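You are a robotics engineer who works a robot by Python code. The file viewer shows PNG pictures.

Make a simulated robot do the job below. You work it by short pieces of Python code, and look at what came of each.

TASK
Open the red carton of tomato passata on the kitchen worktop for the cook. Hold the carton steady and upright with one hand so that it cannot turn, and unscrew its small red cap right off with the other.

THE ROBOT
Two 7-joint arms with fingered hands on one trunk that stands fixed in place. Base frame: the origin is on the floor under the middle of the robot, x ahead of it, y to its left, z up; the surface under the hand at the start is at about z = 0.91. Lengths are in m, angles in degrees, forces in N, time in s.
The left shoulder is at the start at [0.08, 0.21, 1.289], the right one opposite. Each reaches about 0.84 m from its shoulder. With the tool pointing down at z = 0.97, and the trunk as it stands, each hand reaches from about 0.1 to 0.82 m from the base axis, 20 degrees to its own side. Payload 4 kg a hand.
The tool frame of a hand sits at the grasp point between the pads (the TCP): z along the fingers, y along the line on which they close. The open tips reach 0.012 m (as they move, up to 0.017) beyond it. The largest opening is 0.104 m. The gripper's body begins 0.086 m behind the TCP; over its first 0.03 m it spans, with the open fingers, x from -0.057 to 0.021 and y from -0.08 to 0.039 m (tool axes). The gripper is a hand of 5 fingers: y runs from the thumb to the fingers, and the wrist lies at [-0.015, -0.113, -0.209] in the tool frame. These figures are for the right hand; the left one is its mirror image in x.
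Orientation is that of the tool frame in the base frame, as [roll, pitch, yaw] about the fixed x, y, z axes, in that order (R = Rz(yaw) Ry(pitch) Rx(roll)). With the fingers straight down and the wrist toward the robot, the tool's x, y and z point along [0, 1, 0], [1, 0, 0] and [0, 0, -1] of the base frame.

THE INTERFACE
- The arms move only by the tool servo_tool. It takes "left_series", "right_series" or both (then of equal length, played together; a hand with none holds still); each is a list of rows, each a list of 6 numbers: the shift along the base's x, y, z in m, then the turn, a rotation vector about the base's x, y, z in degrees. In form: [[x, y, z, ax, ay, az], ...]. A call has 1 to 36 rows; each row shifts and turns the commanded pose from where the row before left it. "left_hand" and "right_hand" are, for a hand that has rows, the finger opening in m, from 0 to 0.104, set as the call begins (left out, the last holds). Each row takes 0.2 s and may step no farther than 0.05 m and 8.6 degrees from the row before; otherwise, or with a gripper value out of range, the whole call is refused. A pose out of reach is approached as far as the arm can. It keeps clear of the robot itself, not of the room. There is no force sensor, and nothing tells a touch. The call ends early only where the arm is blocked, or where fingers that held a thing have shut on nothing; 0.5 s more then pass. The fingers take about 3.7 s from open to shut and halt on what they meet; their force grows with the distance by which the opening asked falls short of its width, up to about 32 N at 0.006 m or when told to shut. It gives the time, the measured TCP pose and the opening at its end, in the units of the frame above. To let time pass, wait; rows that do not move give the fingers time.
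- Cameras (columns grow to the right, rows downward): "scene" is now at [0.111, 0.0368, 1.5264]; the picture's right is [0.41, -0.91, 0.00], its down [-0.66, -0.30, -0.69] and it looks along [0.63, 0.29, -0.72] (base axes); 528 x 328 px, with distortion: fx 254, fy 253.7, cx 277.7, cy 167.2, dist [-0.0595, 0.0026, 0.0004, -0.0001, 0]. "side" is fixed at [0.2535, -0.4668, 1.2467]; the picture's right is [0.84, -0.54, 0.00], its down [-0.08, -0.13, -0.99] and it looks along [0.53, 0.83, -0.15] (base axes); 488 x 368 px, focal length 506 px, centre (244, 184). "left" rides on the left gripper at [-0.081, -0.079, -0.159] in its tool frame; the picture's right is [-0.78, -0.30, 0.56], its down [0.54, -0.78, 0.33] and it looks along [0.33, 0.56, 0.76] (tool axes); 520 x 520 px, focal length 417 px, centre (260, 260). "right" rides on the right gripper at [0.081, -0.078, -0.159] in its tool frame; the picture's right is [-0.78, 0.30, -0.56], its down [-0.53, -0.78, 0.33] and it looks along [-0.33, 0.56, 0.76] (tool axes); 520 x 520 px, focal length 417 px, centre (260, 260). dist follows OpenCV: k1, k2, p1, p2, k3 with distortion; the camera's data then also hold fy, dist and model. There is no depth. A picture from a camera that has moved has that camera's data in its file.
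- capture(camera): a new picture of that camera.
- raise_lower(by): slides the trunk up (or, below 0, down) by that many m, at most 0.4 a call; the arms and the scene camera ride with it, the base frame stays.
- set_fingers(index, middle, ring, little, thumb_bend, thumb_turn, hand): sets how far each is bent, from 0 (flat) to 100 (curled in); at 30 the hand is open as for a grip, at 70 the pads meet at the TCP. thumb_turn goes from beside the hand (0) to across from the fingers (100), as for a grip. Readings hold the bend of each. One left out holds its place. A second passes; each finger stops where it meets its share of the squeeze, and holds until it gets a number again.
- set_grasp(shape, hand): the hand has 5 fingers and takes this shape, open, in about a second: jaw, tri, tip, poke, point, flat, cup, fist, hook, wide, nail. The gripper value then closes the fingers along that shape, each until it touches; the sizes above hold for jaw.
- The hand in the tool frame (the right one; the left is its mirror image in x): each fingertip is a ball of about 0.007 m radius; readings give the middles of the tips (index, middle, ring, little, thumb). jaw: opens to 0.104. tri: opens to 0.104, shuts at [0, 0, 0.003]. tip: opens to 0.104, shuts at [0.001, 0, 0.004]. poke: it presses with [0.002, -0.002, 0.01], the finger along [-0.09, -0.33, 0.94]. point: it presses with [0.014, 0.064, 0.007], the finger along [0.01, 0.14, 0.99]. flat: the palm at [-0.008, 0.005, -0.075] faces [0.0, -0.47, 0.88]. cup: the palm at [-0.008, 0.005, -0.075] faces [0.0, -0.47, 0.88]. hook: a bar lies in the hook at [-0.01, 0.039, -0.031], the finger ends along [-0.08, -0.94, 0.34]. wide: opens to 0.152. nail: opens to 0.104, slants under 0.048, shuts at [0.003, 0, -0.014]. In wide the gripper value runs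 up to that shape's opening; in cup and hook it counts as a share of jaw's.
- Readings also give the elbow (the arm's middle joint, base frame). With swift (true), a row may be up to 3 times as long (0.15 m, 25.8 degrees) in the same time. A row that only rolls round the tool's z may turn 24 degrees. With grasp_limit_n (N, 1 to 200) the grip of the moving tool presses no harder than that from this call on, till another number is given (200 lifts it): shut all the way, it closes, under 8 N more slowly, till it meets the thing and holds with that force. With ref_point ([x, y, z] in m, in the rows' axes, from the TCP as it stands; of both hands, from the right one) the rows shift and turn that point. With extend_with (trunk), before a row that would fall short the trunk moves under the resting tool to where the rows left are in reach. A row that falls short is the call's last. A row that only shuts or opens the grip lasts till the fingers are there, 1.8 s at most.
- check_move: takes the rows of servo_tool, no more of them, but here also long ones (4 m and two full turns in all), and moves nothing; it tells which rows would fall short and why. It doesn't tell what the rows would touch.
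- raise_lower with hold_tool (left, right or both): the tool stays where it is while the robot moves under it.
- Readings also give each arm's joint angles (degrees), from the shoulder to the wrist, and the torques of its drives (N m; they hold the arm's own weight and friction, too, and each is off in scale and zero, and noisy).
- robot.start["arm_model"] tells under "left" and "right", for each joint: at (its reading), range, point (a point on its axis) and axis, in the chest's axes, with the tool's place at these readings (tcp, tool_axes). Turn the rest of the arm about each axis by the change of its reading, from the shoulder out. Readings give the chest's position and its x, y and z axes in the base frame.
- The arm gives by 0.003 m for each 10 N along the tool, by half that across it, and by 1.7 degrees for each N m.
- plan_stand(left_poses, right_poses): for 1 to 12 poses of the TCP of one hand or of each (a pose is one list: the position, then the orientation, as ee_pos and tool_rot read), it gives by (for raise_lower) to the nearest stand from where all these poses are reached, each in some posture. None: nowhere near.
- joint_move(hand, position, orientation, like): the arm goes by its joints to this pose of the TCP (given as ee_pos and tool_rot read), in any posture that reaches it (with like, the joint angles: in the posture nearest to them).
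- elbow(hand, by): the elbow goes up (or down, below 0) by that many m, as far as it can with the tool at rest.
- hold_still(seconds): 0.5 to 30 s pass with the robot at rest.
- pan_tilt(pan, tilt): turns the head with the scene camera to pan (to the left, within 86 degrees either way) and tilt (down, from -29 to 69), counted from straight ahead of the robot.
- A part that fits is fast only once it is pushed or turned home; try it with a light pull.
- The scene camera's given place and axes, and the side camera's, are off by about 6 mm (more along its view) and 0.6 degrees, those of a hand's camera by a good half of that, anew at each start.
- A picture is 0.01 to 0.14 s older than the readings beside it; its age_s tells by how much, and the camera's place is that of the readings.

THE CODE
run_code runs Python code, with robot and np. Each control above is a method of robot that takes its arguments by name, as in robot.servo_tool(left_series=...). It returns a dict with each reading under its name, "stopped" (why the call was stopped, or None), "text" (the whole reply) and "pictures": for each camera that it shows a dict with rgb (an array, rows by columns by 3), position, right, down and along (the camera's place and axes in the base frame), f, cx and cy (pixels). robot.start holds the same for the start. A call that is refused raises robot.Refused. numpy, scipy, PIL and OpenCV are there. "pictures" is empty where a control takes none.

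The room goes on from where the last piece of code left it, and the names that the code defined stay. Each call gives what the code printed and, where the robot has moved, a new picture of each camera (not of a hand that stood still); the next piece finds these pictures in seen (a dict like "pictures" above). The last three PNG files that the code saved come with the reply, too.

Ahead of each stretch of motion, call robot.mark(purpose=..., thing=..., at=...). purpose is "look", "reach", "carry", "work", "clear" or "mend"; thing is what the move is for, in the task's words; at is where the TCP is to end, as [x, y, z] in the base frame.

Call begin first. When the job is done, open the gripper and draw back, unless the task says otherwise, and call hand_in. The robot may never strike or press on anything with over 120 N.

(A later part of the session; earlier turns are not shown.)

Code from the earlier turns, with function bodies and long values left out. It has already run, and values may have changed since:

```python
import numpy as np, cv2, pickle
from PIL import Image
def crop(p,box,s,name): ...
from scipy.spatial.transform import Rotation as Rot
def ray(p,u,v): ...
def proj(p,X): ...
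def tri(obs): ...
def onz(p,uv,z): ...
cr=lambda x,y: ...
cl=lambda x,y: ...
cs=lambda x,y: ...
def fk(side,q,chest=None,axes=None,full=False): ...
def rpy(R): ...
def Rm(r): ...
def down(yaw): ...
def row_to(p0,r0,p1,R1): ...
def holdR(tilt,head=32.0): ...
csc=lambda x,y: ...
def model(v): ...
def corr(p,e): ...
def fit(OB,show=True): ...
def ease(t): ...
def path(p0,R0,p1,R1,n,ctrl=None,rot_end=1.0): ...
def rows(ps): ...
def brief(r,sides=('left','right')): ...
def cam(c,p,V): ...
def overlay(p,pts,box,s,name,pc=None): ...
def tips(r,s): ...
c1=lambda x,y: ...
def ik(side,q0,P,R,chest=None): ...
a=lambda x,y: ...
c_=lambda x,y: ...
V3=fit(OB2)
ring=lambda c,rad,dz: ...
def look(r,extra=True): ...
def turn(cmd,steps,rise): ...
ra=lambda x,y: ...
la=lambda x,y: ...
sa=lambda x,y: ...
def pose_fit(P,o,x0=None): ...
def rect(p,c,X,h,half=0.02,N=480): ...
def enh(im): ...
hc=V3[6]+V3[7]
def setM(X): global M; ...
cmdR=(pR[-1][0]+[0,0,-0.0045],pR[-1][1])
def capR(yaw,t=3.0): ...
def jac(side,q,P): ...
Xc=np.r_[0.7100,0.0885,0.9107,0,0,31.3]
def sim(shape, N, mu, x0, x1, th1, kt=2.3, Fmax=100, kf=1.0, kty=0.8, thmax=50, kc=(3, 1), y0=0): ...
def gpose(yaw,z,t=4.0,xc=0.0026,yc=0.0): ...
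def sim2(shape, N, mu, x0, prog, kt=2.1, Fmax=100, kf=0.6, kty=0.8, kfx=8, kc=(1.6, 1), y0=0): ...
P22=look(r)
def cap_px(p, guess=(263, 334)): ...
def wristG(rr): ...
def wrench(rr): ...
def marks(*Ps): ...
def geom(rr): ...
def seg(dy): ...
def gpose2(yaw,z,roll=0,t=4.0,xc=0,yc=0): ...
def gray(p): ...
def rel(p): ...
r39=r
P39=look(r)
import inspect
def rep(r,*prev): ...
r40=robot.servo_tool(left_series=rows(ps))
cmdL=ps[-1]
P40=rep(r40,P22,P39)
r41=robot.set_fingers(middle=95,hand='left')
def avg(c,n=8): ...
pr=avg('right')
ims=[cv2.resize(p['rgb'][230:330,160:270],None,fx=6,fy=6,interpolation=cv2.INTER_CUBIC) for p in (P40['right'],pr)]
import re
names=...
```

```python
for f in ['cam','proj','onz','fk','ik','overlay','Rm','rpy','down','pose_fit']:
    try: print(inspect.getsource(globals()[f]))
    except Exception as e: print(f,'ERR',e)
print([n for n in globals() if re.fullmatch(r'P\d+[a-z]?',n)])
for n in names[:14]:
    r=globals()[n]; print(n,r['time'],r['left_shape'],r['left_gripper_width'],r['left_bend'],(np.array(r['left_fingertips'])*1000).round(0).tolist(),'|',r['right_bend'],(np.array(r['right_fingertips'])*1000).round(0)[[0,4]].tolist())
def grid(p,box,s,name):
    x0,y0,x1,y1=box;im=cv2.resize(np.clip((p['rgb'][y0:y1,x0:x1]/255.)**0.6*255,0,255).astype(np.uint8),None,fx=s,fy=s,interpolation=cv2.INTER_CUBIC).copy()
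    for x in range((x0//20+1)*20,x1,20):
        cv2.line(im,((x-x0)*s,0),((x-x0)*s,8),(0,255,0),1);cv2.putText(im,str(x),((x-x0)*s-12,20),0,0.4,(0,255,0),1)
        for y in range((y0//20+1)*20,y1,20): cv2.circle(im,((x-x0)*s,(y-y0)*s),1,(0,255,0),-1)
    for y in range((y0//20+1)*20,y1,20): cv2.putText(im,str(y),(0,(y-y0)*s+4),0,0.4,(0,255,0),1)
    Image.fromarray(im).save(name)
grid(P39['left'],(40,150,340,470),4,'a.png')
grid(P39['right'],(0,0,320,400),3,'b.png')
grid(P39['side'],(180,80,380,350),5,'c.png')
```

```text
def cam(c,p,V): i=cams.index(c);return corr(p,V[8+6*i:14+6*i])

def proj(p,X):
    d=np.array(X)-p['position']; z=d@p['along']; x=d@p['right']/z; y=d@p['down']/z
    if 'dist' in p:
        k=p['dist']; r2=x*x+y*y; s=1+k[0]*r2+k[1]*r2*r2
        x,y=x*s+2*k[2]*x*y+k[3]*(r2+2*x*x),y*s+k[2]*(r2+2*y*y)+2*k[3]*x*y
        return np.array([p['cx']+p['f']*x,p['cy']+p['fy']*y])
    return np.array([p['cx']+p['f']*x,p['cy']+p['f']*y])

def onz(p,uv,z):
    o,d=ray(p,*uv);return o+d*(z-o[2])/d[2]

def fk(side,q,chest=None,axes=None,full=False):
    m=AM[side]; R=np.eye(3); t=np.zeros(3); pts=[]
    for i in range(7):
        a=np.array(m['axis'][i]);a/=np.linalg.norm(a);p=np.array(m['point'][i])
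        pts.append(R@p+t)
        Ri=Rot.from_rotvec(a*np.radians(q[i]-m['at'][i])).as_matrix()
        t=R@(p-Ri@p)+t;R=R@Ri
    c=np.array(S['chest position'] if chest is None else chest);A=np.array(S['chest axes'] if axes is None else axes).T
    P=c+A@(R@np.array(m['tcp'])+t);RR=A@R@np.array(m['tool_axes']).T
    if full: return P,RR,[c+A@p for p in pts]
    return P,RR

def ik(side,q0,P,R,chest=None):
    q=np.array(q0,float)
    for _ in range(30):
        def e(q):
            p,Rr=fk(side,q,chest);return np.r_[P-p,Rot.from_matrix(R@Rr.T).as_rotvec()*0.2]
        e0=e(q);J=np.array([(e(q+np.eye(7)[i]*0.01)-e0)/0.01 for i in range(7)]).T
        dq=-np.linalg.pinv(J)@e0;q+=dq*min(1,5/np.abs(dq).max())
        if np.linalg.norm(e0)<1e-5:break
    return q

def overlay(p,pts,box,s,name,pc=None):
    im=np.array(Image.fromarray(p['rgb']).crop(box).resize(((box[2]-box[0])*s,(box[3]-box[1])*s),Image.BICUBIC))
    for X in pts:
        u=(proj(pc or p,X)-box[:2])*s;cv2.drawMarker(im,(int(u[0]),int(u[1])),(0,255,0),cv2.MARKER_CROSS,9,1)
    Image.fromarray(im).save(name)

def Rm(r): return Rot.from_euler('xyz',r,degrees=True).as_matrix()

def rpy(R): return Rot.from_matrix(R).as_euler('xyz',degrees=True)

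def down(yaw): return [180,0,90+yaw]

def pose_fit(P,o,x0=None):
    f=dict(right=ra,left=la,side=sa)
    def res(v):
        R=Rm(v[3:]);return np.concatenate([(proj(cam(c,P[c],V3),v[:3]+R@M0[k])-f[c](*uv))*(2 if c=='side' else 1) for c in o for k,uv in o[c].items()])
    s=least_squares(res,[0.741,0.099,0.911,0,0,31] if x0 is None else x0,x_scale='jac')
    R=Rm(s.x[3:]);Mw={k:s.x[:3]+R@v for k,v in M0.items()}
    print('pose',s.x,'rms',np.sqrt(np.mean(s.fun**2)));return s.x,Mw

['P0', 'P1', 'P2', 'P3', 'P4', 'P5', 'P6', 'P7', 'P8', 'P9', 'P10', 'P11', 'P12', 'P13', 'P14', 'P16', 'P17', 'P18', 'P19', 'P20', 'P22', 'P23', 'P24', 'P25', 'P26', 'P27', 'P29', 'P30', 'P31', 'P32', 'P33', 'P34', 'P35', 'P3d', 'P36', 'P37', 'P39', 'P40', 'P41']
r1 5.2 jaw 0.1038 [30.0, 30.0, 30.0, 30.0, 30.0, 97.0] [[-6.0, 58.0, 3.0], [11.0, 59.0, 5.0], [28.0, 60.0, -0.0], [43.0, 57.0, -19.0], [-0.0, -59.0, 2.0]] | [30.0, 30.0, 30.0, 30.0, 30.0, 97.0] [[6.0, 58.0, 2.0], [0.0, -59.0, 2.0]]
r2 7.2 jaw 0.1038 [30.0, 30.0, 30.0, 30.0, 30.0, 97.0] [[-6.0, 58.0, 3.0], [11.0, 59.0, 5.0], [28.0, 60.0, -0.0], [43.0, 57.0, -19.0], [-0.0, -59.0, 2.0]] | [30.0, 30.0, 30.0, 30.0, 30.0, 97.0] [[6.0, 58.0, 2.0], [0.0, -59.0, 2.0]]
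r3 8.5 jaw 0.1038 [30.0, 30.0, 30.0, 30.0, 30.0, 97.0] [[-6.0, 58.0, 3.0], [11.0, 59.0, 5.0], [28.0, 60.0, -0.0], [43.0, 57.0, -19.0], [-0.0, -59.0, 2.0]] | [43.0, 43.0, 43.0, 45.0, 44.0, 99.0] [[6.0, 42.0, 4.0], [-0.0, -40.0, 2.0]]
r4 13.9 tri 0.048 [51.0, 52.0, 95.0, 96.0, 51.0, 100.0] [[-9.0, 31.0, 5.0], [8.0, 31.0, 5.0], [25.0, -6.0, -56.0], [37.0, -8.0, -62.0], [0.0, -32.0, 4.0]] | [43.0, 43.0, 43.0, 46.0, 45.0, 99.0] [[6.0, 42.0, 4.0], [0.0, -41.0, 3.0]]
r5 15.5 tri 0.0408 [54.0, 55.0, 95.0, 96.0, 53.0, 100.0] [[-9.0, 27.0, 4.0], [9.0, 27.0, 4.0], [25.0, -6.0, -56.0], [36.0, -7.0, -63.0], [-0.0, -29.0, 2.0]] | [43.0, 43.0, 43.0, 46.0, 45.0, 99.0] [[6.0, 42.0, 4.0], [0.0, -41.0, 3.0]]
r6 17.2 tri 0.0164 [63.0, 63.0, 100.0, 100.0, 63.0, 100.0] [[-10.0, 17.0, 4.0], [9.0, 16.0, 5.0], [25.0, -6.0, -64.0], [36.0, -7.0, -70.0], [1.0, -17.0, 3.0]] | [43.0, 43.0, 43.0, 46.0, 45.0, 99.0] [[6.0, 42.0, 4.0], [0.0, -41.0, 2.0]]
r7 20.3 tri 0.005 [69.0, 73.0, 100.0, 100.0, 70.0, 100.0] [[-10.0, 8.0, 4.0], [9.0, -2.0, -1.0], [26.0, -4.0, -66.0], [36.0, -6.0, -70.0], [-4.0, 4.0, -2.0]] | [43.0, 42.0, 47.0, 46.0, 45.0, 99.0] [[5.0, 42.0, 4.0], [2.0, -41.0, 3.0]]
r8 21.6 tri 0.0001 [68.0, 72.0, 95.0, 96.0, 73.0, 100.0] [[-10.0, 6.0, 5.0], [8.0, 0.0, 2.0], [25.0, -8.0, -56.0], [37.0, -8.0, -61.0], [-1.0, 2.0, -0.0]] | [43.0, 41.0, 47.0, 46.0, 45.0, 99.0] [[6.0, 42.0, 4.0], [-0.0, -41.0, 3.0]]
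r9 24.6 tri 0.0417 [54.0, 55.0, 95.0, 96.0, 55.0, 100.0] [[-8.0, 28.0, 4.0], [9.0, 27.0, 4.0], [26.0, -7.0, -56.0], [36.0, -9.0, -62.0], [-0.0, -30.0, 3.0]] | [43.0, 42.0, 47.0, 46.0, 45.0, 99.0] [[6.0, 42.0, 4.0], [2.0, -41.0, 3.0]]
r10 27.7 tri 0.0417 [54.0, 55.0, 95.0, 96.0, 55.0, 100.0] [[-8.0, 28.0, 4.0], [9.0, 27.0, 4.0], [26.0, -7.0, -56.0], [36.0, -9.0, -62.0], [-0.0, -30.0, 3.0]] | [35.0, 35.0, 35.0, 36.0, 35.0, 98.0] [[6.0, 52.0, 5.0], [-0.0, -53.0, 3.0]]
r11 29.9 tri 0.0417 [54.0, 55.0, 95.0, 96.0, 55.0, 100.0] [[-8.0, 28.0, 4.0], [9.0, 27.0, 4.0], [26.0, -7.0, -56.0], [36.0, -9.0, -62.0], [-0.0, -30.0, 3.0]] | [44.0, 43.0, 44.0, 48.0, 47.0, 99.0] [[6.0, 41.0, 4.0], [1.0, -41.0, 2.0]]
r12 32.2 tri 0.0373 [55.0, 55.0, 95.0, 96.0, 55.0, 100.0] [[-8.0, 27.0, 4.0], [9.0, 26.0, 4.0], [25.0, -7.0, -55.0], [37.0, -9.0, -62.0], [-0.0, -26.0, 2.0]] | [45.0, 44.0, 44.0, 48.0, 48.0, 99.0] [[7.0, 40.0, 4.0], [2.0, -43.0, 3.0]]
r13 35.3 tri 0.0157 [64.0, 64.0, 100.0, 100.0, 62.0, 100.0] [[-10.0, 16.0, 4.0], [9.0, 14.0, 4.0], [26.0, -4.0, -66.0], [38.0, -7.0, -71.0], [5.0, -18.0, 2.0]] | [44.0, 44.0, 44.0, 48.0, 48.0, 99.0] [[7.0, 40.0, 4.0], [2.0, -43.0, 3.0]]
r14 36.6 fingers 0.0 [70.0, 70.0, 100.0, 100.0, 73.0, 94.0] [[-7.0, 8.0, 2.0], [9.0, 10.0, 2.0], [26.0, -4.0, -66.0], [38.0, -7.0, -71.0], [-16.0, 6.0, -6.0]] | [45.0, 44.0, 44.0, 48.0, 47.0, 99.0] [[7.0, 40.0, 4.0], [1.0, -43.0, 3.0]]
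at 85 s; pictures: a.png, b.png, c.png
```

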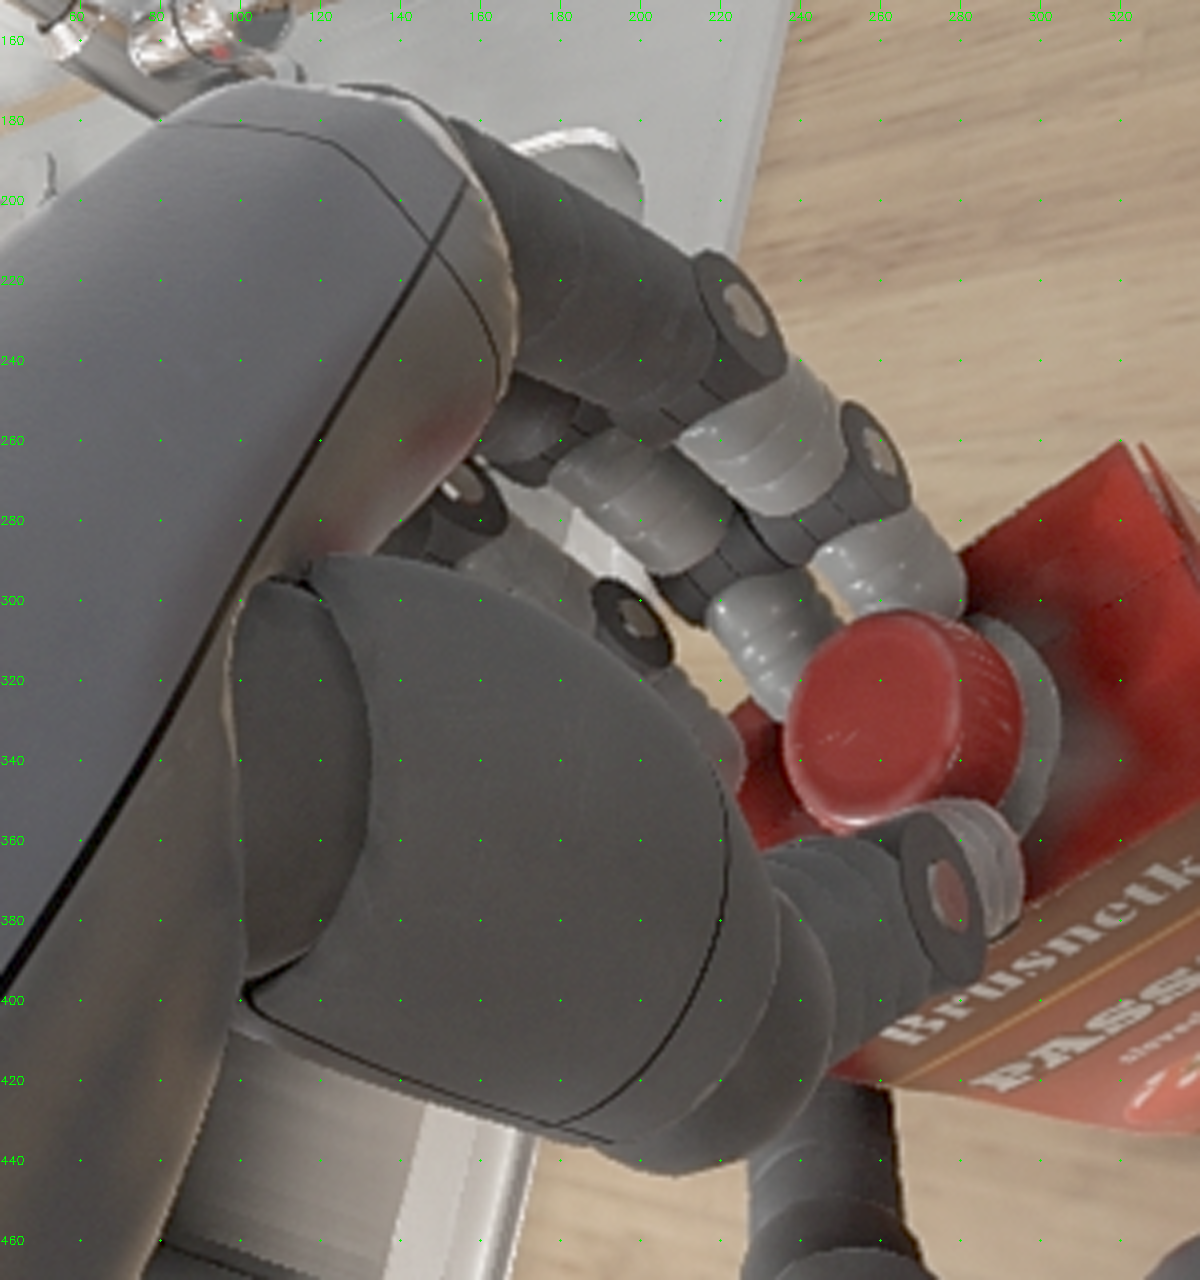

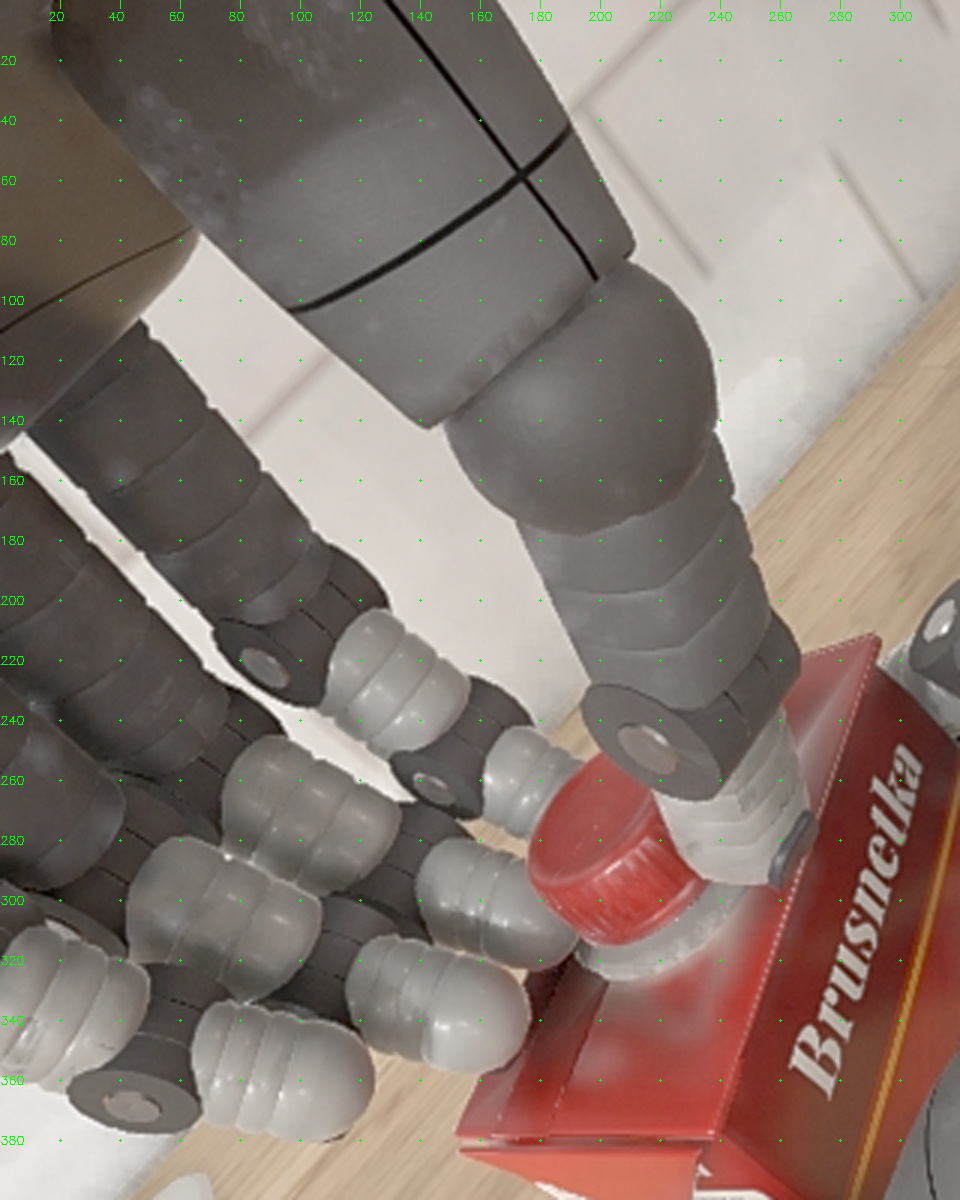

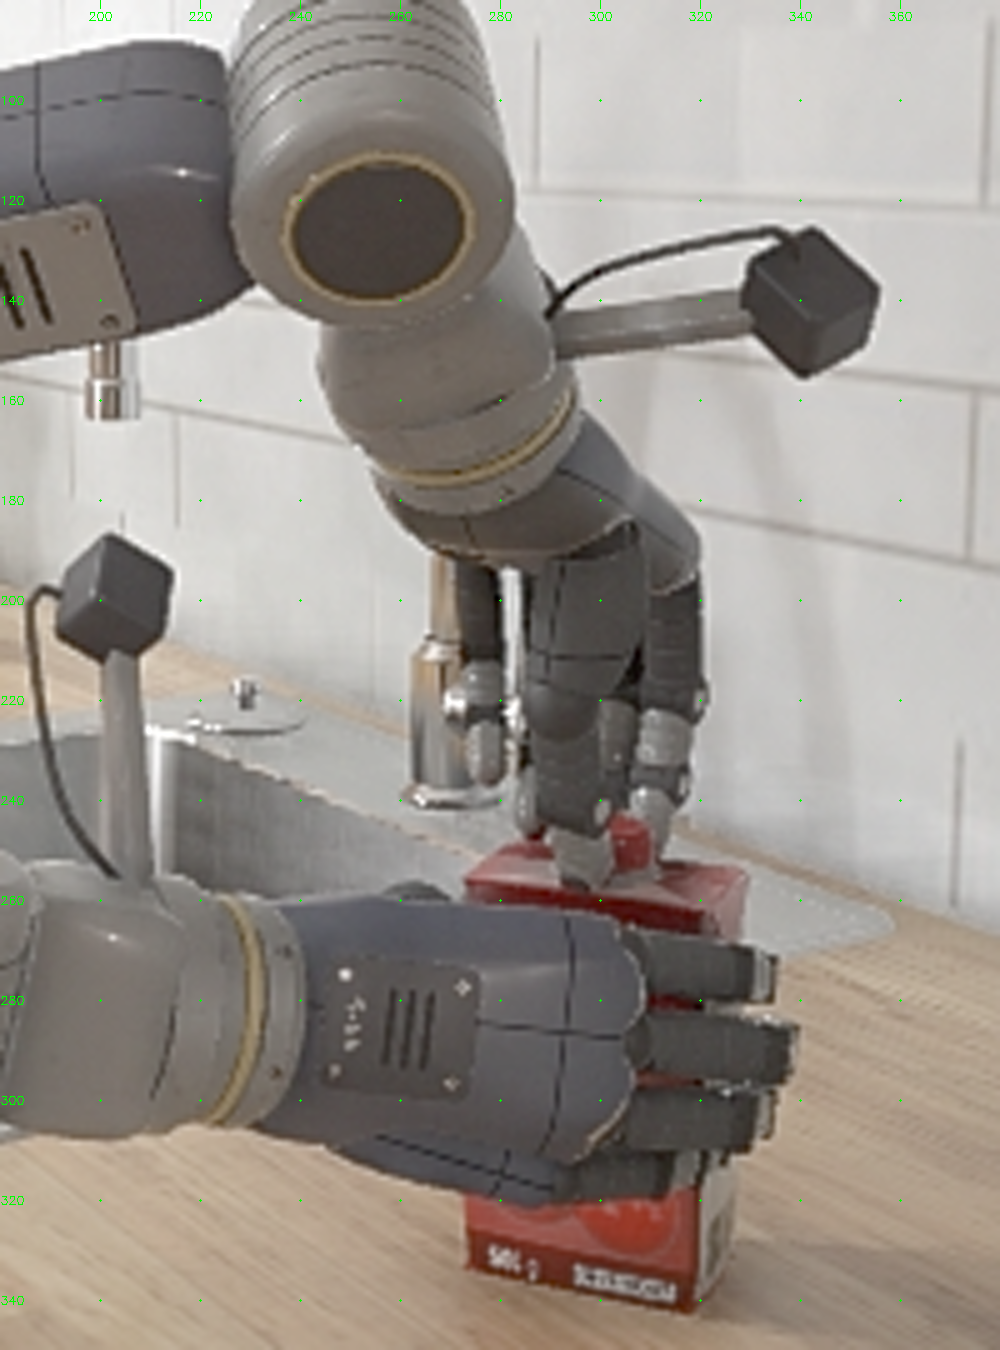

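```python
def toolray(P,c,r,uv):
    o,d=ray(cam(c,P[c],V3),*uv);R=Rm(r['left_tool_rot']);return R.T@(o-np.array(r['left_ee_pos'])),R.T@d
def onx(P,c,r,uv,x):
    o,d=toolray(P,c,r,uv);return (o+d*(x-o[0])/d[0])*1000
L=lambda u,v:(40+u/4,150+v/4);Rr_=lambda u,v:(u/3,v/3)
print('PIP',onx(P39,'left',r39,L(744,310),-0.0155),onx(P39,'right',r39,Rr_(264,667),0.001))
print('DIP',onx(P39,'left',r39,L(879,452),-0.014),onx(P39,'right',r39,Rr_(431,787),0.001))
print('IP',onx(P39,'left',r39,L(948,895),-0.010),onx(P39,'right',r39,Rr_(646,748),0.008))
def tri2(a,b):
    A=np.c_[a[1],-b[1]];t=np.linalg.lstsq(A,b[0]-a[0],rcond=None)[0];return (a[0]+a[1]*t[0])*1000,(b[0]+b[1]*t[1])*1000
print('TMCP',tri2(toolray(P39,'left',r39,L(680,1025)),toolray(P39,'right',r39,Rr_(580,395))))
ql=np.array(r41['left_joint angles'])
def sideR(head,pitch,roll=0):
    h=np.radians(head);t=np.radians(pitch)
    z=np.array([np.cos(h)*np.cos(t),np.sin(h)*np.cos(t),-np.sin(t)]);y=np.array([np.sin(h),-np.cos(h),0]);x=np.cross(y,z)
    return np.c_[x,y,z]@Rot.from_euler('z',roll,degrees=True).as_matrix()
C=np.array([0.7103,0.0878,1.040])
for pitch in (15,30,45,60):
  for head in (-50,-40,-30,-15,0,15,30):
    q=ql.copy()
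    for p,R in path(cmdL[0],cmdL[1],C,sideR(head,pitch),6)[1:]: q=ik('left',q,p,R,r41['chest position'])
    p,R,pts=fk('left',q,r41['chest position'],full=True)
    print(pitch,head,q.round(0),'err',np.linalg.norm(p-C).round(4),'wrist',pts[5].round(3),'cam',(C+R@[-.081,-.079,-.159]).round(3))
p,R,pts=fk('right',r40['right_joint angles'],r41['chest position'],full=True);print(np.round(pts,3),p+R@[.081,-.078,-.159])
```

```text
PIP [-15.5     34.5571 -32.2838] [  1.      34.5516 -34.5158]
DIP [-14.      26.1174  -9.5425] [ 1.     29.1707 -9.5583]
IP [-10.     -26.8934 -20.863 ] [  8.     -20.0428 -16.9845]
TMCP (array([  0.0543, -36.5376, -49.995 ]), array([  0.3456, -36.0572, -50.4063]))
15 -50 [  7.  74. -54.  -6. -44.  93.  -9.] err 0.0135 wrist [0.642 0.307 1.104] cam [0.64  0.264 0.994]
15 -40 [ 16.  68. -59.  15. -45.  79.  -2.] err 0.0 wrist [0.631 0.302 1.109] cam [0.627 0.261 1.003]
15 -30 [ 27.  61. -64.  39. -46.  59.   7.] err 0.0 wrist [0.595 0.285 1.109] cam [0.599 0.243 1.003]
15 -15 [ 35.  58. -76.  58. -47.  32.  17.] err 0.0 wrist [0.548 0.249 1.109] cam [0.562 0.209 1.003]
15 0 [ 37.  64. -93.  70. -41.   2.  26.] err 0.0 wrist [0.512 0.201 1.109] cam [0.536 0.167 1.003]
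15 15 [  32.   69. -101.   74.  -24.  -24.   21.] err 0.0 wrist [0.489 0.146 1.109] cam [0.521 0.119 1.003]
15 30 [ 23.  66. -97.  73. -18. -45.  16.] err 0.0 wrist [0.482 0.087 1.109] cam [0.52  0.069 1.003]
30 -50 [-14.  90. -36.  -3.  23. -99.  98.] err 0.0735 wrist [0.662 0.069 1.273] cam [0.82  0.07  1.201]
30 -40 [  13.   80. -115.   12.    2.   77.    8.] err 0.0 wrist [0.65  0.286 1.158] cam [0.625 0.263 1.049]
30 -30 [  23.   85. -119.   36.    7.   56.    9.] err 0.0 wrist [0.617 0.273 1.158] cam [0.595 0.245 1.049]
30 -15 [  28.   90. -122.   56.   18.   30.    6.] err 0.0 wrist [0.572 0.242 1.158] cam [0.559 0.21  1.049]
30 0 [  30.   88. -117.   67.   30.    5.   -4.] err 0.0 wrist [0.537 0.201 1.158] cam [0.532 0.167 1.049]
30 15 [ 30.  75. -98.  73.  23. -21. -10.] err 0.0 wrist [0.513 0.152 1.158] cam [0.518 0.118 1.049]
30 30 [ 24.  67. -87.  73.   9. -42.  -3.] err 0.0 wrist [0.503 0.099 1.158] cam [0.516 0.067 1.049]
45 -50 [-19.  93. -37. -12.  19. -96. 102.] err 0.0726 wrist [0.658 0.052 1.273] cam [0.816 0.06  1.202]
45 -40 [   1.   84.  -62.   -9.  119.  -89. -161.] err 0.0072 wrist [0.67  0.262 1.199] cam [0.63  0.257 1.093]
45 -30 [  15.   76.  -64.   24.  116.  -72. -141.] err 0.0 wrist [0.648 0.255 1.199] cam [0.603 0.241 1.095]
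45 -15 [  24.   71.  -69.   46.  107.  -54. -118.] err 0.0 wrist [0.607 0.233 1.199] cam [0.567 0.208 1.095]
45 0 [ 28.  71. -77.  59.  92. -39. -89.] err 0.0 wrist [0.573 0.201 1.198] cam [0.541 0.167 1.095]
45 15 [ 27.  71. -81.  66.  61. -35. -50.] err 0.0 wrist [0.548 0.162 1.198] cam [0.526 0.12  1.095]
45 30 [ 22.  67. -75.  68.  33. -45. -22.] err 0.0 wrist [0.535 0.117 1.198] cam [0.524 0.071 1.095]
60 -50 [-21.  92. -38. -10.  15. -97. 107.] err 0.0726 wrist [0.651 0.029 1.266] cam [0.811 0.048 1.202]
60 -40 [   1.   85.  -49.   -4.   99.  -87. -140.] err 0.0211 wrist [0.675 0.236 1.225] cam [0.625 0.238 1.13 ]
60 -30 [   0.   86.  -49.   -5.   97.  -84. -138.] err 0.0099 wrist [0.676 0.231 1.228] cam [0.617 0.23  1.135]
60 -15 [  11.   76.  -52.   26.   92.  -72. -113.] err 0.0 wrist [0.651 0.221 1.229] cam [0.586 0.203 1.137]
60 0 [ 17.  71. -55.  43.  82. -62. -89.] err 0.0 wrist [0.619 0.201 1.229] cam [0.561 0.167 1.137]
60 15 [ 19.  68. -59.  53.  68. -55. -64.] err 0.0 wrist [0.592 0.174 1.229] cam [0.545 0.125 1.137]
60 30 [ 17.  67. -60.  58.  50. -54. -38.] err 0.0 wrist [0.574 0.14  1.229] cam [0.541 0.081 1.137]
[[ 0.078 -0.21   1.359]
 [ 0.078 -0.21   1.289]
 [ 0.12  -0.157  1.23 ]
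 [ 0.201 -0.03   1.082]
 [ 0.294 -0.     1.081]
 [ 0.477  0.082  1.044]
 [ 0.545  0.073  1.029]] [0.5599 0.0907 1.1222]
at 85 s; pictures: none, as the robot has not moved
```

```python
for n in [12,13,14,16,17,18,19,20,22,23,24,25,26,27,29,30,31,32,33,34,35,36,37,39,40,41]:
    r=globals()['r%d'%n];P=globals()['P%d'%n]
    try: v=rel(P['right'])
    except Exception as e: v=None
    dR=Rot.from_matrix(Rm(r['right_tool_rot'])@cmdR[1].T).as_rotvec(degrees=True).round(1)
    t=np.array(r['right_fingertips'])*1000
    print(n,'T',wrench(r).tolist(),'rel',v[0].tolist(),'Rhand',((np.array(r['right_ee_pos'])-cmdR[0])*1000).round(1).tolist(),dR.tolist(),r['right_joint torques'],'cap',cap_px(P['left'])[0].round(1).tolist(),{k:float(x) for k,x in geom(r).items()})
```

```text
12 T [0.13, -0.14, 0.18, 0.04] rel [0.0, 0.12, 0.15, -0.12, 0.05, 0.03] Rhand [-0.2, -1.8, 3.6] [0.3, -0.2, -0.4] [0.19, 10.64, -0.55, 4.23, -0.08, 0.05, -0.12] cap [-1.9, -4.2] {'xc': -0.6, 'yc': 0.7, 'R': 26.9, 'phiB': 15.0, 'phiT': 1.0}
13 T [0.06, 0.42, 1.3, 0.17] rel [0.06, -0.07, 0.06, -0.11, 0.18, 0.24] Rhand [0.0, -1.5, 3.6] [0.2, -0.4, -0.1] [0.28, 10.45, -0.55, 3.87, -0.05, 0.12, -0.09] cap [-0.8, -1.2] {'xc': -1.7, 'yc': -0.6, 'R': 18.2, 'phiB': 25.0, 'phiT': 22.0}
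14 T [2.58, -4.68, -1.53, -0.07] rel [-0.89, 0.47, 0.01, -0.77, -2.0, 0.25] Rhand [-3.2, -1.0, 5.1] [0.3, -0.4, -0.2] [1.5, 10.31, -0.22, 3.85, -0.03, 0.38, -0.16] cap [-9.1, -16.2] {'xc': 6.6, 'yc': -63.2, 'R': 72.9, 'phiB': 11.0, 'phiT': -162.0}
16 T [0.13, 0.26, 1.12, -0.07] rel [0.0, 0.0, 0.0, 0.0, 0.0, 0.0] Rhand [-1.3, -1.6, 3.4] [0.1, -0.2, -0.3] [0.17, 10.61, -0.42, 3.94, -0.04, 0.08, -0.07] cap [-9.4, -15.5] {'xc': 10.6, 'yc': -1.0, 'R': 55.5, 'phiB': 17.0, 'phiT': -12.0}
17 T [0.25, -0.12, -0.26, -0.02] rel [-0.06, 0.08, 0.17, -0.07, -0.02, 0.01] Rhand [-1.3, -1.5, 3.2] [0.1, -0.2, -0.3] [0.09, 10.72, -0.57, 3.89, -0.04, 0.1, -0.1] cap [0.9, -1.6] {'xc': 2.0, 'yc': 0.2, 'R': 25.9, 'phiB': 18.0, 'phiT': -4.0}
18 T [3.13, 1.02, 2.3, -0.05] rel [0.12, 0.01, 0.08, -0.09, 0.44, 0.01] Rhand [0.5, -2.3, 2.8] [0.1, -0.2, -0.2] [0.31, 9.7, 0.01, 4.61, 0.0, -0.17, -0.06] cap [5.1, 1.1] {'xc': 5.6, 'yc': 1.2, 'R': 17.6, 'phiB': 39.0, 'phiT': -22.0}
19 T [4.97, 1.44, 4.9, 0.22] rel [0.27, 0.61, -0.14, -1.22, 0.48, 0.88] Rhand [-0.7, 0.6, 5.0] [-0.0, -0.4, 0.3] [2.32, 8.7, 0.87, 4.73, 0.16, -0.79, 0.02] cap [7.9, 3.7] {'xc': 8.5, 'yc': 3.2, 'R': 17.4, 'phiB': 61.0, 'phiT': -7.0}
20 T [2.85, -6.33, -6.34, 0.05] rel [-0.66, 0.61, 0.19, -0.22, -2.67, -0.05] Rhand [-3.7, -3.5, 5.2] [0.3, -0.4, -0.1] [1.17, 11.25, -0.92, 3.56, -0.13, 0.64, -0.13] cap [-7.5, -15.3] {'xc': 2.6, 'yc': -14.0, 'R': 23.9, 'phiB': 15.0, 'phiT': -147.0}
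22 T [0.24, 0.34, -0.47, 0.02] rel [0.27, -0.34, -0.18, 0.14, -0.18, 0.03] Rhand [-1.7, -1.3, 3.5] [-0.1, -0.2, -0.2] [0.12, 11.51, -1.24, 4.81, -0.29, 0.13, -0.02] cap [-2.1, -0.9] {'xc': 3.5, 'yc': 0.9, 'R': 25.4, 'phiB': 21.0, 'phiT': -9.0}
23 T [3.39, 2.8, -2.14, -0.02] rel [0.38, -0.22, -0.3, 0.04, 0.21, 0.11] Rhand [-1.3, -0.8, 3.7] [-0.1, -0.2, -0.1] [0.42, 11.44, -0.58, 4.99, -0.22, -0.22, -0.05] cap [2.8, 0.4] {'xc': 4.0, 'yc': 1.0, 'R': 17.6, 'phiB': 31.0, 'phiT': -17.0}
24 T [5.34, 0.66, -0.22, -0.02] rel [0.15, 0.02, -0.27, -0.7, 0.19, 0.17] Rhand [0.0, -0.0, 4.5] [-0.1, -0.2, -0.0] [1.44, 10.42, -0.28, 5.7, -0.16, -0.48, 0.01] cap [1.6, -1.1] {'xc': 3.4, 'yc': -0.1, 'R': 18.8, 'phiB': 35.0, 'phiT': -8.0}
25 T [0.21, -0.49, 0.01, 0.02] rel [0.16, -0.21, -0.41, 0.1, -0.07, -0.09] Rhand [0.0, -1.1, 3.7] [-0.1, -0.3, -0.3] [0.14, 11.68, -1.2, 4.75, -0.31, 0.07, -0.05] cap [-3.3, -0.9] {'xc': 3.0, 'yc': 0.6, 'R': 22.9, 'phiB': 23.0, 'phiT': -8.0}
26 T [-0.43, 2.11, -0.01, 0.08] rel [0.35, -0.29, -0.25, 0.25, 0.01, -0.03] Rhand [0.6, -1.9, 3.6] [-0.0, -0.1, -0.3] [-0.42, 12.08, -1.44, 4.14, -0.33, 0.13, -0.02] cap [-3.8, 0.9] {'xc': -2.7, 'yc': 2.1, 'R': 18.4, 'phiB': 10.0, 'phiT': 12.0}
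27 T [-6.75, 2.04, -5.3, 0.24] rel [0.35, -0.76, -0.18, 0.54, -0.04, 0.45] Rhand [0.4, -2.7, 4.4] [0.2, -0.1, 0.0] [-2.62, 12.55, -2.27, 3.45, -0.47, 0.75, -0.26] cap [-4.5, 0.4] {'xc': -3.4, 'yc': 1.4, 'R': 17.5, 'phiB': 12.0, 'phiT': 29.0}
29 T [-1.19, 1.26, -0.08, 0.1] rel [0.21, -0.37, -0.13, -0.12, -0.05, 0.01] Rhand [0.6, -0.9, 3.1] [-0.0, -0.1, -0.4] [-1.35, 11.64, -1.28, 4.51, -0.3, 0.29, -0.12] cap [-2.4, -0.0] {'xc': -1.1, 'yc': 2.8, 'R': 18.0, 'phiB': 27.0, 'phiT': 7.0}
30 T [-1.85, 1.79, -0.53, 0.16] rel [0.4, -0.9, -0.11, 0.55, 0.19, 0.05] Rhand [0.6, -1.0, 3.0] [-0.1, -0.2, -0.1] [-1.18, 11.41, -1.37, 4.66, -0.26, 0.36, -0.08] cap [-1.8, 2.1] {'xc': -0.2, 'yc': 2.9, 'R': 16.8, 'phiB': 36.0, 'phiT': 14.0}
31 T [-5.1, 0.28, -5.09, 0.35] rel [0.06, -1.08, -0.38, 0.13, 0.06, 0.83] Rhand [-0.2, -2.5, 3.0] [0.1, -0.2, 0.4] [-1.75, 11.68, -1.87, 3.95, -0.27, 0.47, -0.08] cap [-0.3, 1.7] {'xc': 0.5, 'yc': 2.7, 'R': 17.4, 'phiB': 37.0, 'phiT': 25.0}
32 T [-5.09, -0.91, -2.98, 0.48] rel [0.14, -1.14, -0.46, 0.21, 0.31, 1.08] Rhand [0.2, -2.7, 3.1] [0.1, -0.2, 0.5] [-2.04, 11.67, -1.89, 3.86, -0.25, 0.5, -0.09] cap [-0.2, 1.4] {'xc': 2.3, 'yc': 2.7, 'R': 16.6, 'phiB': 43.0, 'phiT': 32.0}
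33 T [-4.43, -2.09, -2.77, 0.54] rel [0.18, -1.44, -0.15, 0.54, 0.29, 1.06] Rhand [0.3, -3.0, 2.8] [0.1, -0.2, 0.5] [-2.19, 11.5, -1.88, 3.96, -0.29, 0.37, -0.05] cap [3.7, 0.7] {'xc': 4.1, 'yc': 0.5, 'R': 17.2, 'phiB': 40.0, 'phiT': 48.0}
34 T [-6.94, -0.12, -2.62, 0.29] rel [0.58, -2.01, 0.27, 1.31, 0.87, 0.47] Rhand [2.4, -2.3, 3.5] [0.3, -0.2, 0.0] [-2.86, 11.25, -2.15, 3.72, -0.37, 0.38, -0.07] cap [-0.2, 1.7] {'xc': 1.8, 'yc': 3.0, 'R': 17.0, 'phiB': 60.0, 'phiT': 47.0}
35 T [-2.92, -0.08, 1.84, 0.27] rel [0.32, -1.51, -0.13, 0.18, 0.48, 0.83] Rhand [0.6, -2.2, 4.7] [-0.0, -0.1, 0.3] [-1.23, 11.62, -1.34, 4.09, -0.23, 0.25, -0.11] cap [-2.7, 3.7] {'xc': -1.6, 'yc': 4.3, 'R': 16.5, 'phiB': 48.0, 'phiT': 49.0}
36 T [-0.17, -0.03, -0.45, -0.06] rel [0.27, -1.21, -0.03, 0.09, -0.11, 0.04] Rhand [-0.3, -2.2, 3.1] [-0.1, -0.3, -0.2] [-0.39, 11.89, -1.58, 4.53, -0.32, 0.3, -0.02] cap [-3.4, 0.6] {'xc': 2.3, 'yc': 1.0, 'R': 23.9, 'phiB': 23.0, 'phiT': -3.0}
37 T [-0.57, 0.92, 0.86, 0.08] rel [0.32, -1.24, -0.06, 0.1, -0.06, 0.05] Rhand [-0.2, -2.0, 3.1] [-0.1, -0.3, -0.2] [-0.2, 11.98, -1.73, 4.64, -0.36, 0.23, 0.02] cap [-1.7, 2.2] {'xc': -0.9, 'yc': 3.3, 'R': 17.6, 'phiB': 18.0, 'phiT': 5.0}
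39 T [-2.8, 1.42, -0.87, 0.22] rel [0.33, -1.35, -0.15, 0.14, 0.03, 0.38] Rhand [0.2, -2.3, 3.1] [-0.0, -0.1, -0.1] [-1.44, 11.48, -1.73, 4.62, -0.28, 0.43, -0.04] cap [-0.9, 1.6] {'xc': 2.1, 'yc': 2.5, 'R': 17.0, 'phiB': 28.0, 'phiT': -7.0}
40 T [-2.65, 1.55, 0.7, 0.28] rel [0.28, -1.35, -0.23, 0.31, 0.29, 0.39] Rhand [-0.1, -1.6, 2.7] [-0.1, -0.4, 0.2] [-0.82, 11.89, -1.52, 3.92, -0.21, 0.06, 0.07] cap [0.1, 1.3] {'xc': 2.7, 'yc': 2.6, 'R': 17.1, 'phiB': 33.0, 'phiT': 4.0}
41 T [0.3, -5.43, -2.73, 0.07] rel [-0.72, -0.89, -0.25, 0.38, -6.07, -0.72] Rhand [-0.4, -2.4, 5.0] [-0.1, -0.7, -0.2] [-0.06, 11.75, -1.21, 2.88, -0.01, 0.85, -0.15] cap [-8.4, -15.8] {'xc': -37855.1, 'yc': -128160.2, 'R': 133642.6, 'phiB': -16.0, 'phiT': 164.0}
at 85 s; pictures: none, as the robot has not moved
```

```python
p0,R0=cmdL;yv=R0[:,1]*[1,1,0]
sh=[0,.003,.0065,.009,.010,.009,.007,.005,.004,.003];up=[0,0,.001,.003,.008,.014,.019,.022,.023,.023];dy=[0,0,0,0,0,-3,-10,-18,-25,-29]
ps=[(p0+yv*s+[0,0,u],Rot.from_euler('z',a,degrees=True).as_matrix()@R0) for s,u,a in zip(sh,up,dy)]
robot.mark(purpose="mend",thing="red cap",at=[float(v) for v in ps[-1][0]])
r42=robot.servo_tool(left_series=rows(ps)); cmdL=ps[-1]
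brief(r42);print(cmdL[0],rpy(cmdL[1]))
P42=look(r42);print(rel(P42['right']))
```

```text
stopped: None t 87.1 chest [0.002, 0.0016, 1.289]
  left ee_pos [0.7131, 0.0855, 1.0668]
  left tool_rot [175.9, 0.2, 104.0]
  left gripper_width 0.0054
  left bend [73.0, 78.0, 66.0, 67.0, 76.0, 94.0]
  left fingertips [[-0.0051, 0.0037, -0.0013], [0.0085, -0.0119, -0.0089], [0.0279, 0.0117, 0.0004], [0.0431, 0.0139, -0.0128], [-0.0157, 0.016, -0.0135]]
  left joint angles [3.4, 69.0, -47.3, 52.9, 15.5, -78.1, 47.0]
  left joint torques [0.23, 22.17, 3.57, 5.67, -0.83, 0.66, -0.02]
  left elbow [0.3539, 0.2404, 1.1694]
  right ee_pos [0.7153, 0.0917, 0.9985]
  right tool_rot [179.1, -73.2, 31.7]
  right gripper_width 0.0655
  right bend [44.0, 43.0, 43.0, 49.0, 47.0, 99.0]
  right fingertips [[0.0059, 0.0412, 0.0043], [-0.0112, 0.0422, 0.0042], [-0.0274, 0.0423, -0.0003], [-0.0417, 0.0367, -0.0124], [0.0013, -0.0412, 0.0033]]
  right joint angles [-52.1, 49.2, 46.6, 39.1, -115.9, -31.2, 168.1]
  right joint torques [-0.53, 10.79, -0.72, 3.7, -0.1, 0.07, -0.08]
  right elbow [0.2045, -0.0303, 1.0805]
[0.7117 0.0869 1.0636] [176.   0. 104.]
(array([ 0.  , -0.87, -0.17,  0.13, -3.41, -0.55]), np.int64(145))
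at 87 s; pictures: scene, left, side, r.png, l.png, s.png
```

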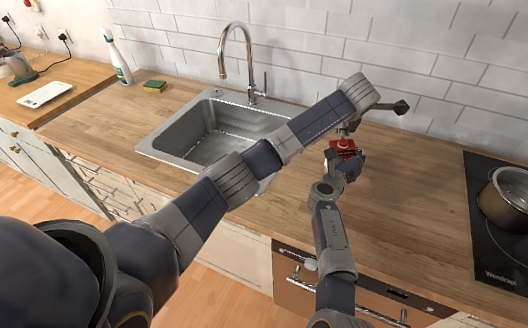

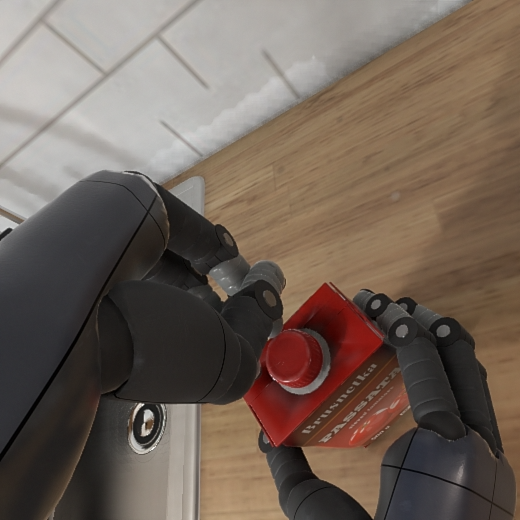

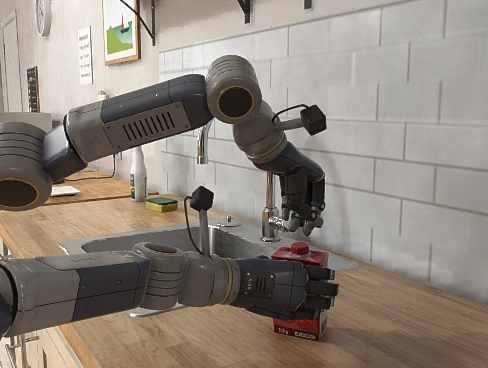

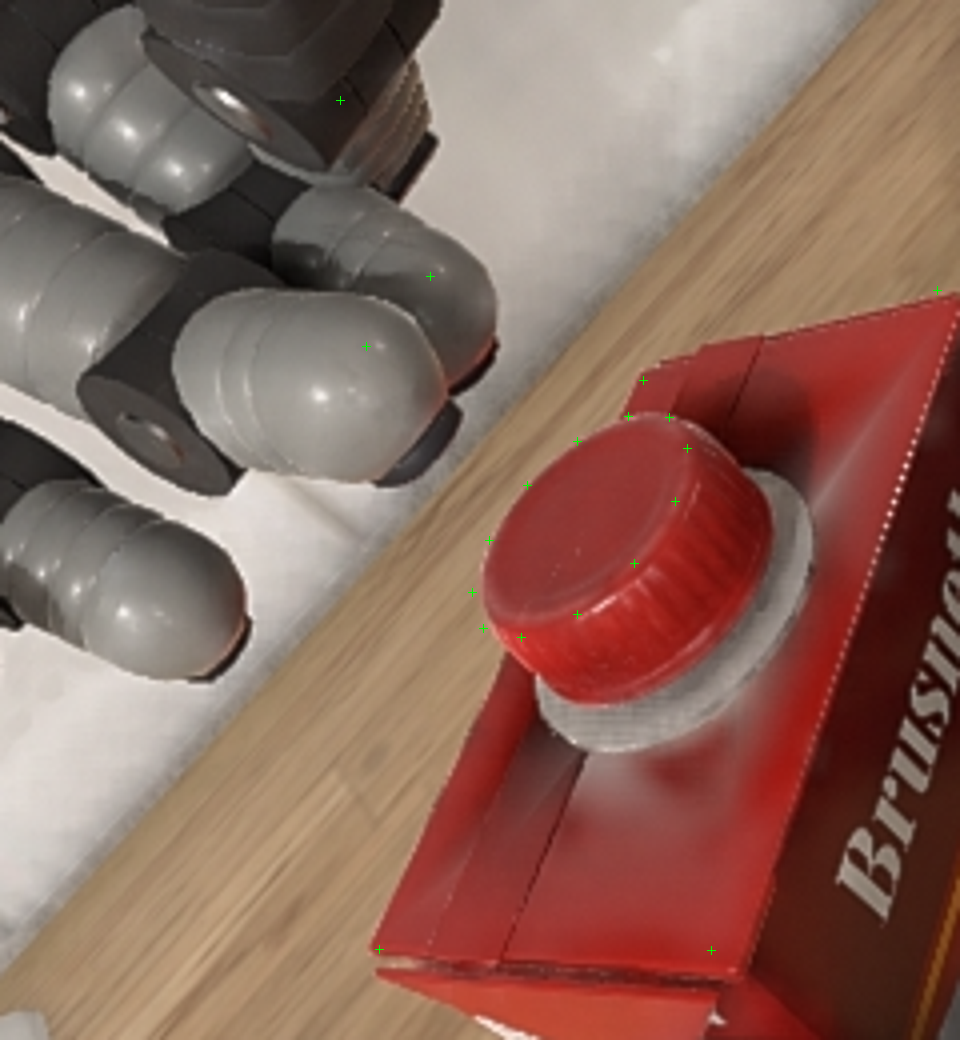

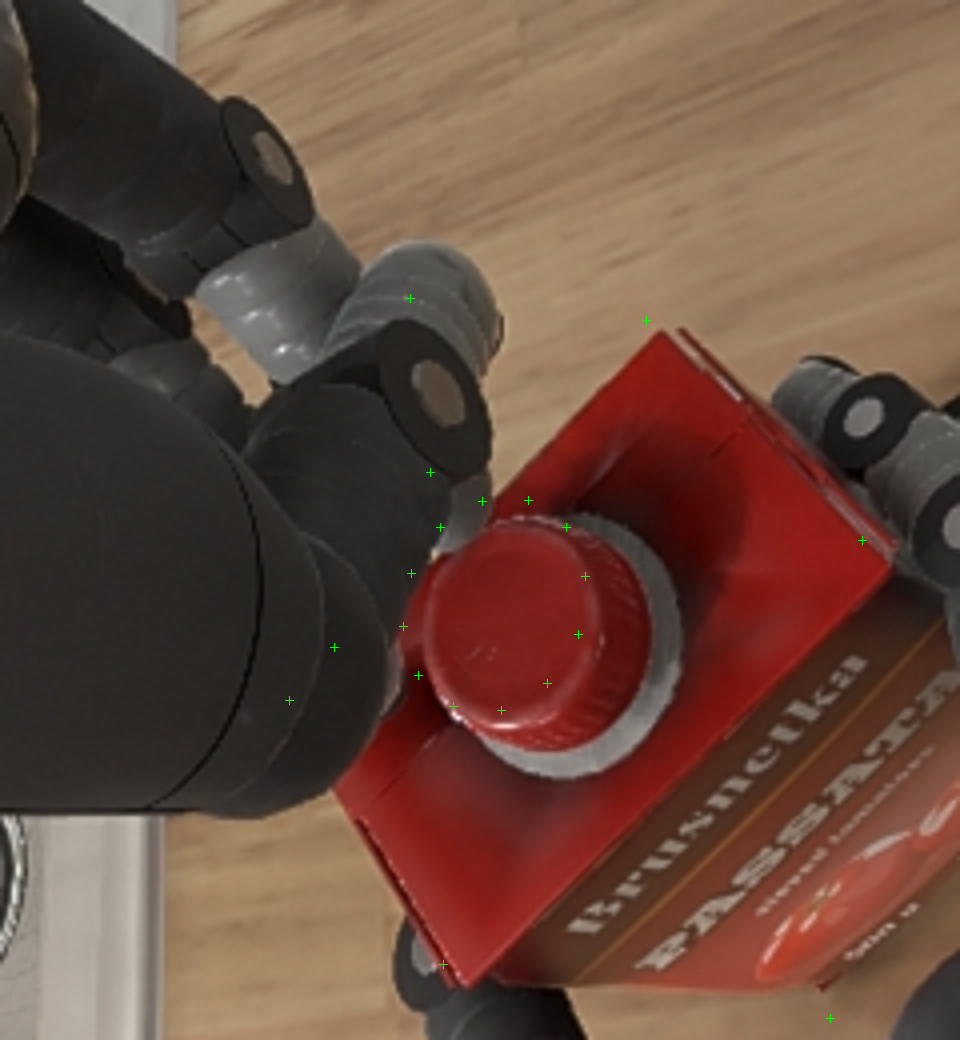

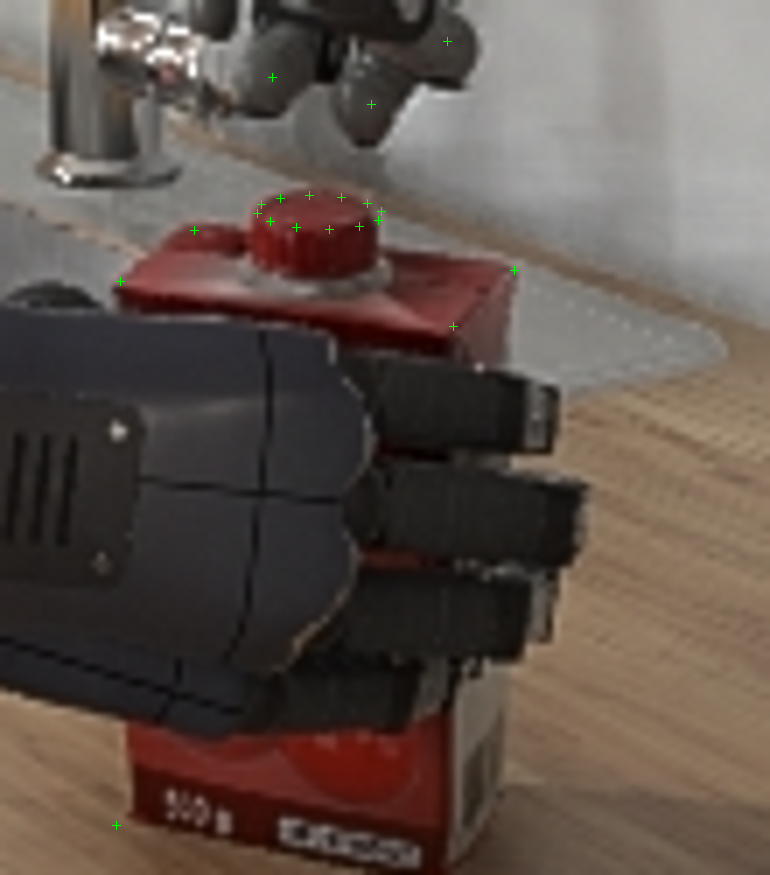

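```python
robot.mark(purpose="reach",thing="red cap",at=[0.714,0.090,1.044])
r43=robot.set_grasp(shape='tip',hand='left');brief(r43,('left',))
fw3=np.array([np.cos(np.radians(31)),np.sin(np.radians(31)),0]);lf3=np.array([-fw3[1],fw3[0],0])
edge=np.array([0.7103,0.0878,0.911])+fw3*(0.005-0.021)
def rotabout(cmd,pt,rv):
    Q=Rot.from_rotvec(rv,degrees=True).as_matrix();return pt+Q@(cmd[0]-pt),Q@cmd[1]
newR=rotabout(cmdR,edge,lf3*3.6);print(newR[0],rpy(newR[1]))
q=np.array(r43['right_joint angles']);p,R=fk('right',q,r43['chest position']);pp,RR=rotabout((p,R),edge,lf3*3.6)
print(ik('right',q,pp,RR,r43['chest position']))
print(robot.check_move(right_series=rows([cmdR,newR]))['text'])
P43=look(r43)
```

```text
stopped: None t 88.0 chest [0.002, 0.0015, 1.289]
  left ee_pos [0.7131, 0.0856, 1.0667]
  left tool_rot [175.9, 0.2, 104.1]
  left gripper_width 0.099
  left bend [30.0, 92.0, 94.0, 93.0, 33.0, 97.0]
  left fingertips [[0.0004, 0.0579, 0.002], [0.0089, -0.0053, -0.0455], [0.0243, -0.0075, -0.0527], [0.0354, -0.0098, -0.0566], [-0.0019, -0.056, 0.0025]]
  left joint angles [3.4, 69.0, -47.2, 52.8, 15.5, -78.1, 47.1]
  left joint torques [0.42, 22.78, 3.28, 5.09, -0.96, 0.66, 0.03]
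  left elbow [0.3539, 0.2404, 1.1694]
[0.7195 0.0958 0.9919] [-179.9908  -69.4      31.0428]
[ -52.0244   51.9925   49.7942   37.6421 -114.      -31.3916  160.9202]
every row is in reach
right fingertips at the last pose, as now bent (base frame): [[0.745, 0.062, 0.999], [0.741, 0.058, 0.983], [0.733, 0.054, 0.97], [0.716, 0.049, 0.96], [0.701, 0.131, 0.995]]
at 88 s; pictures: scene, left, side, r.png, l.png, s.png
```

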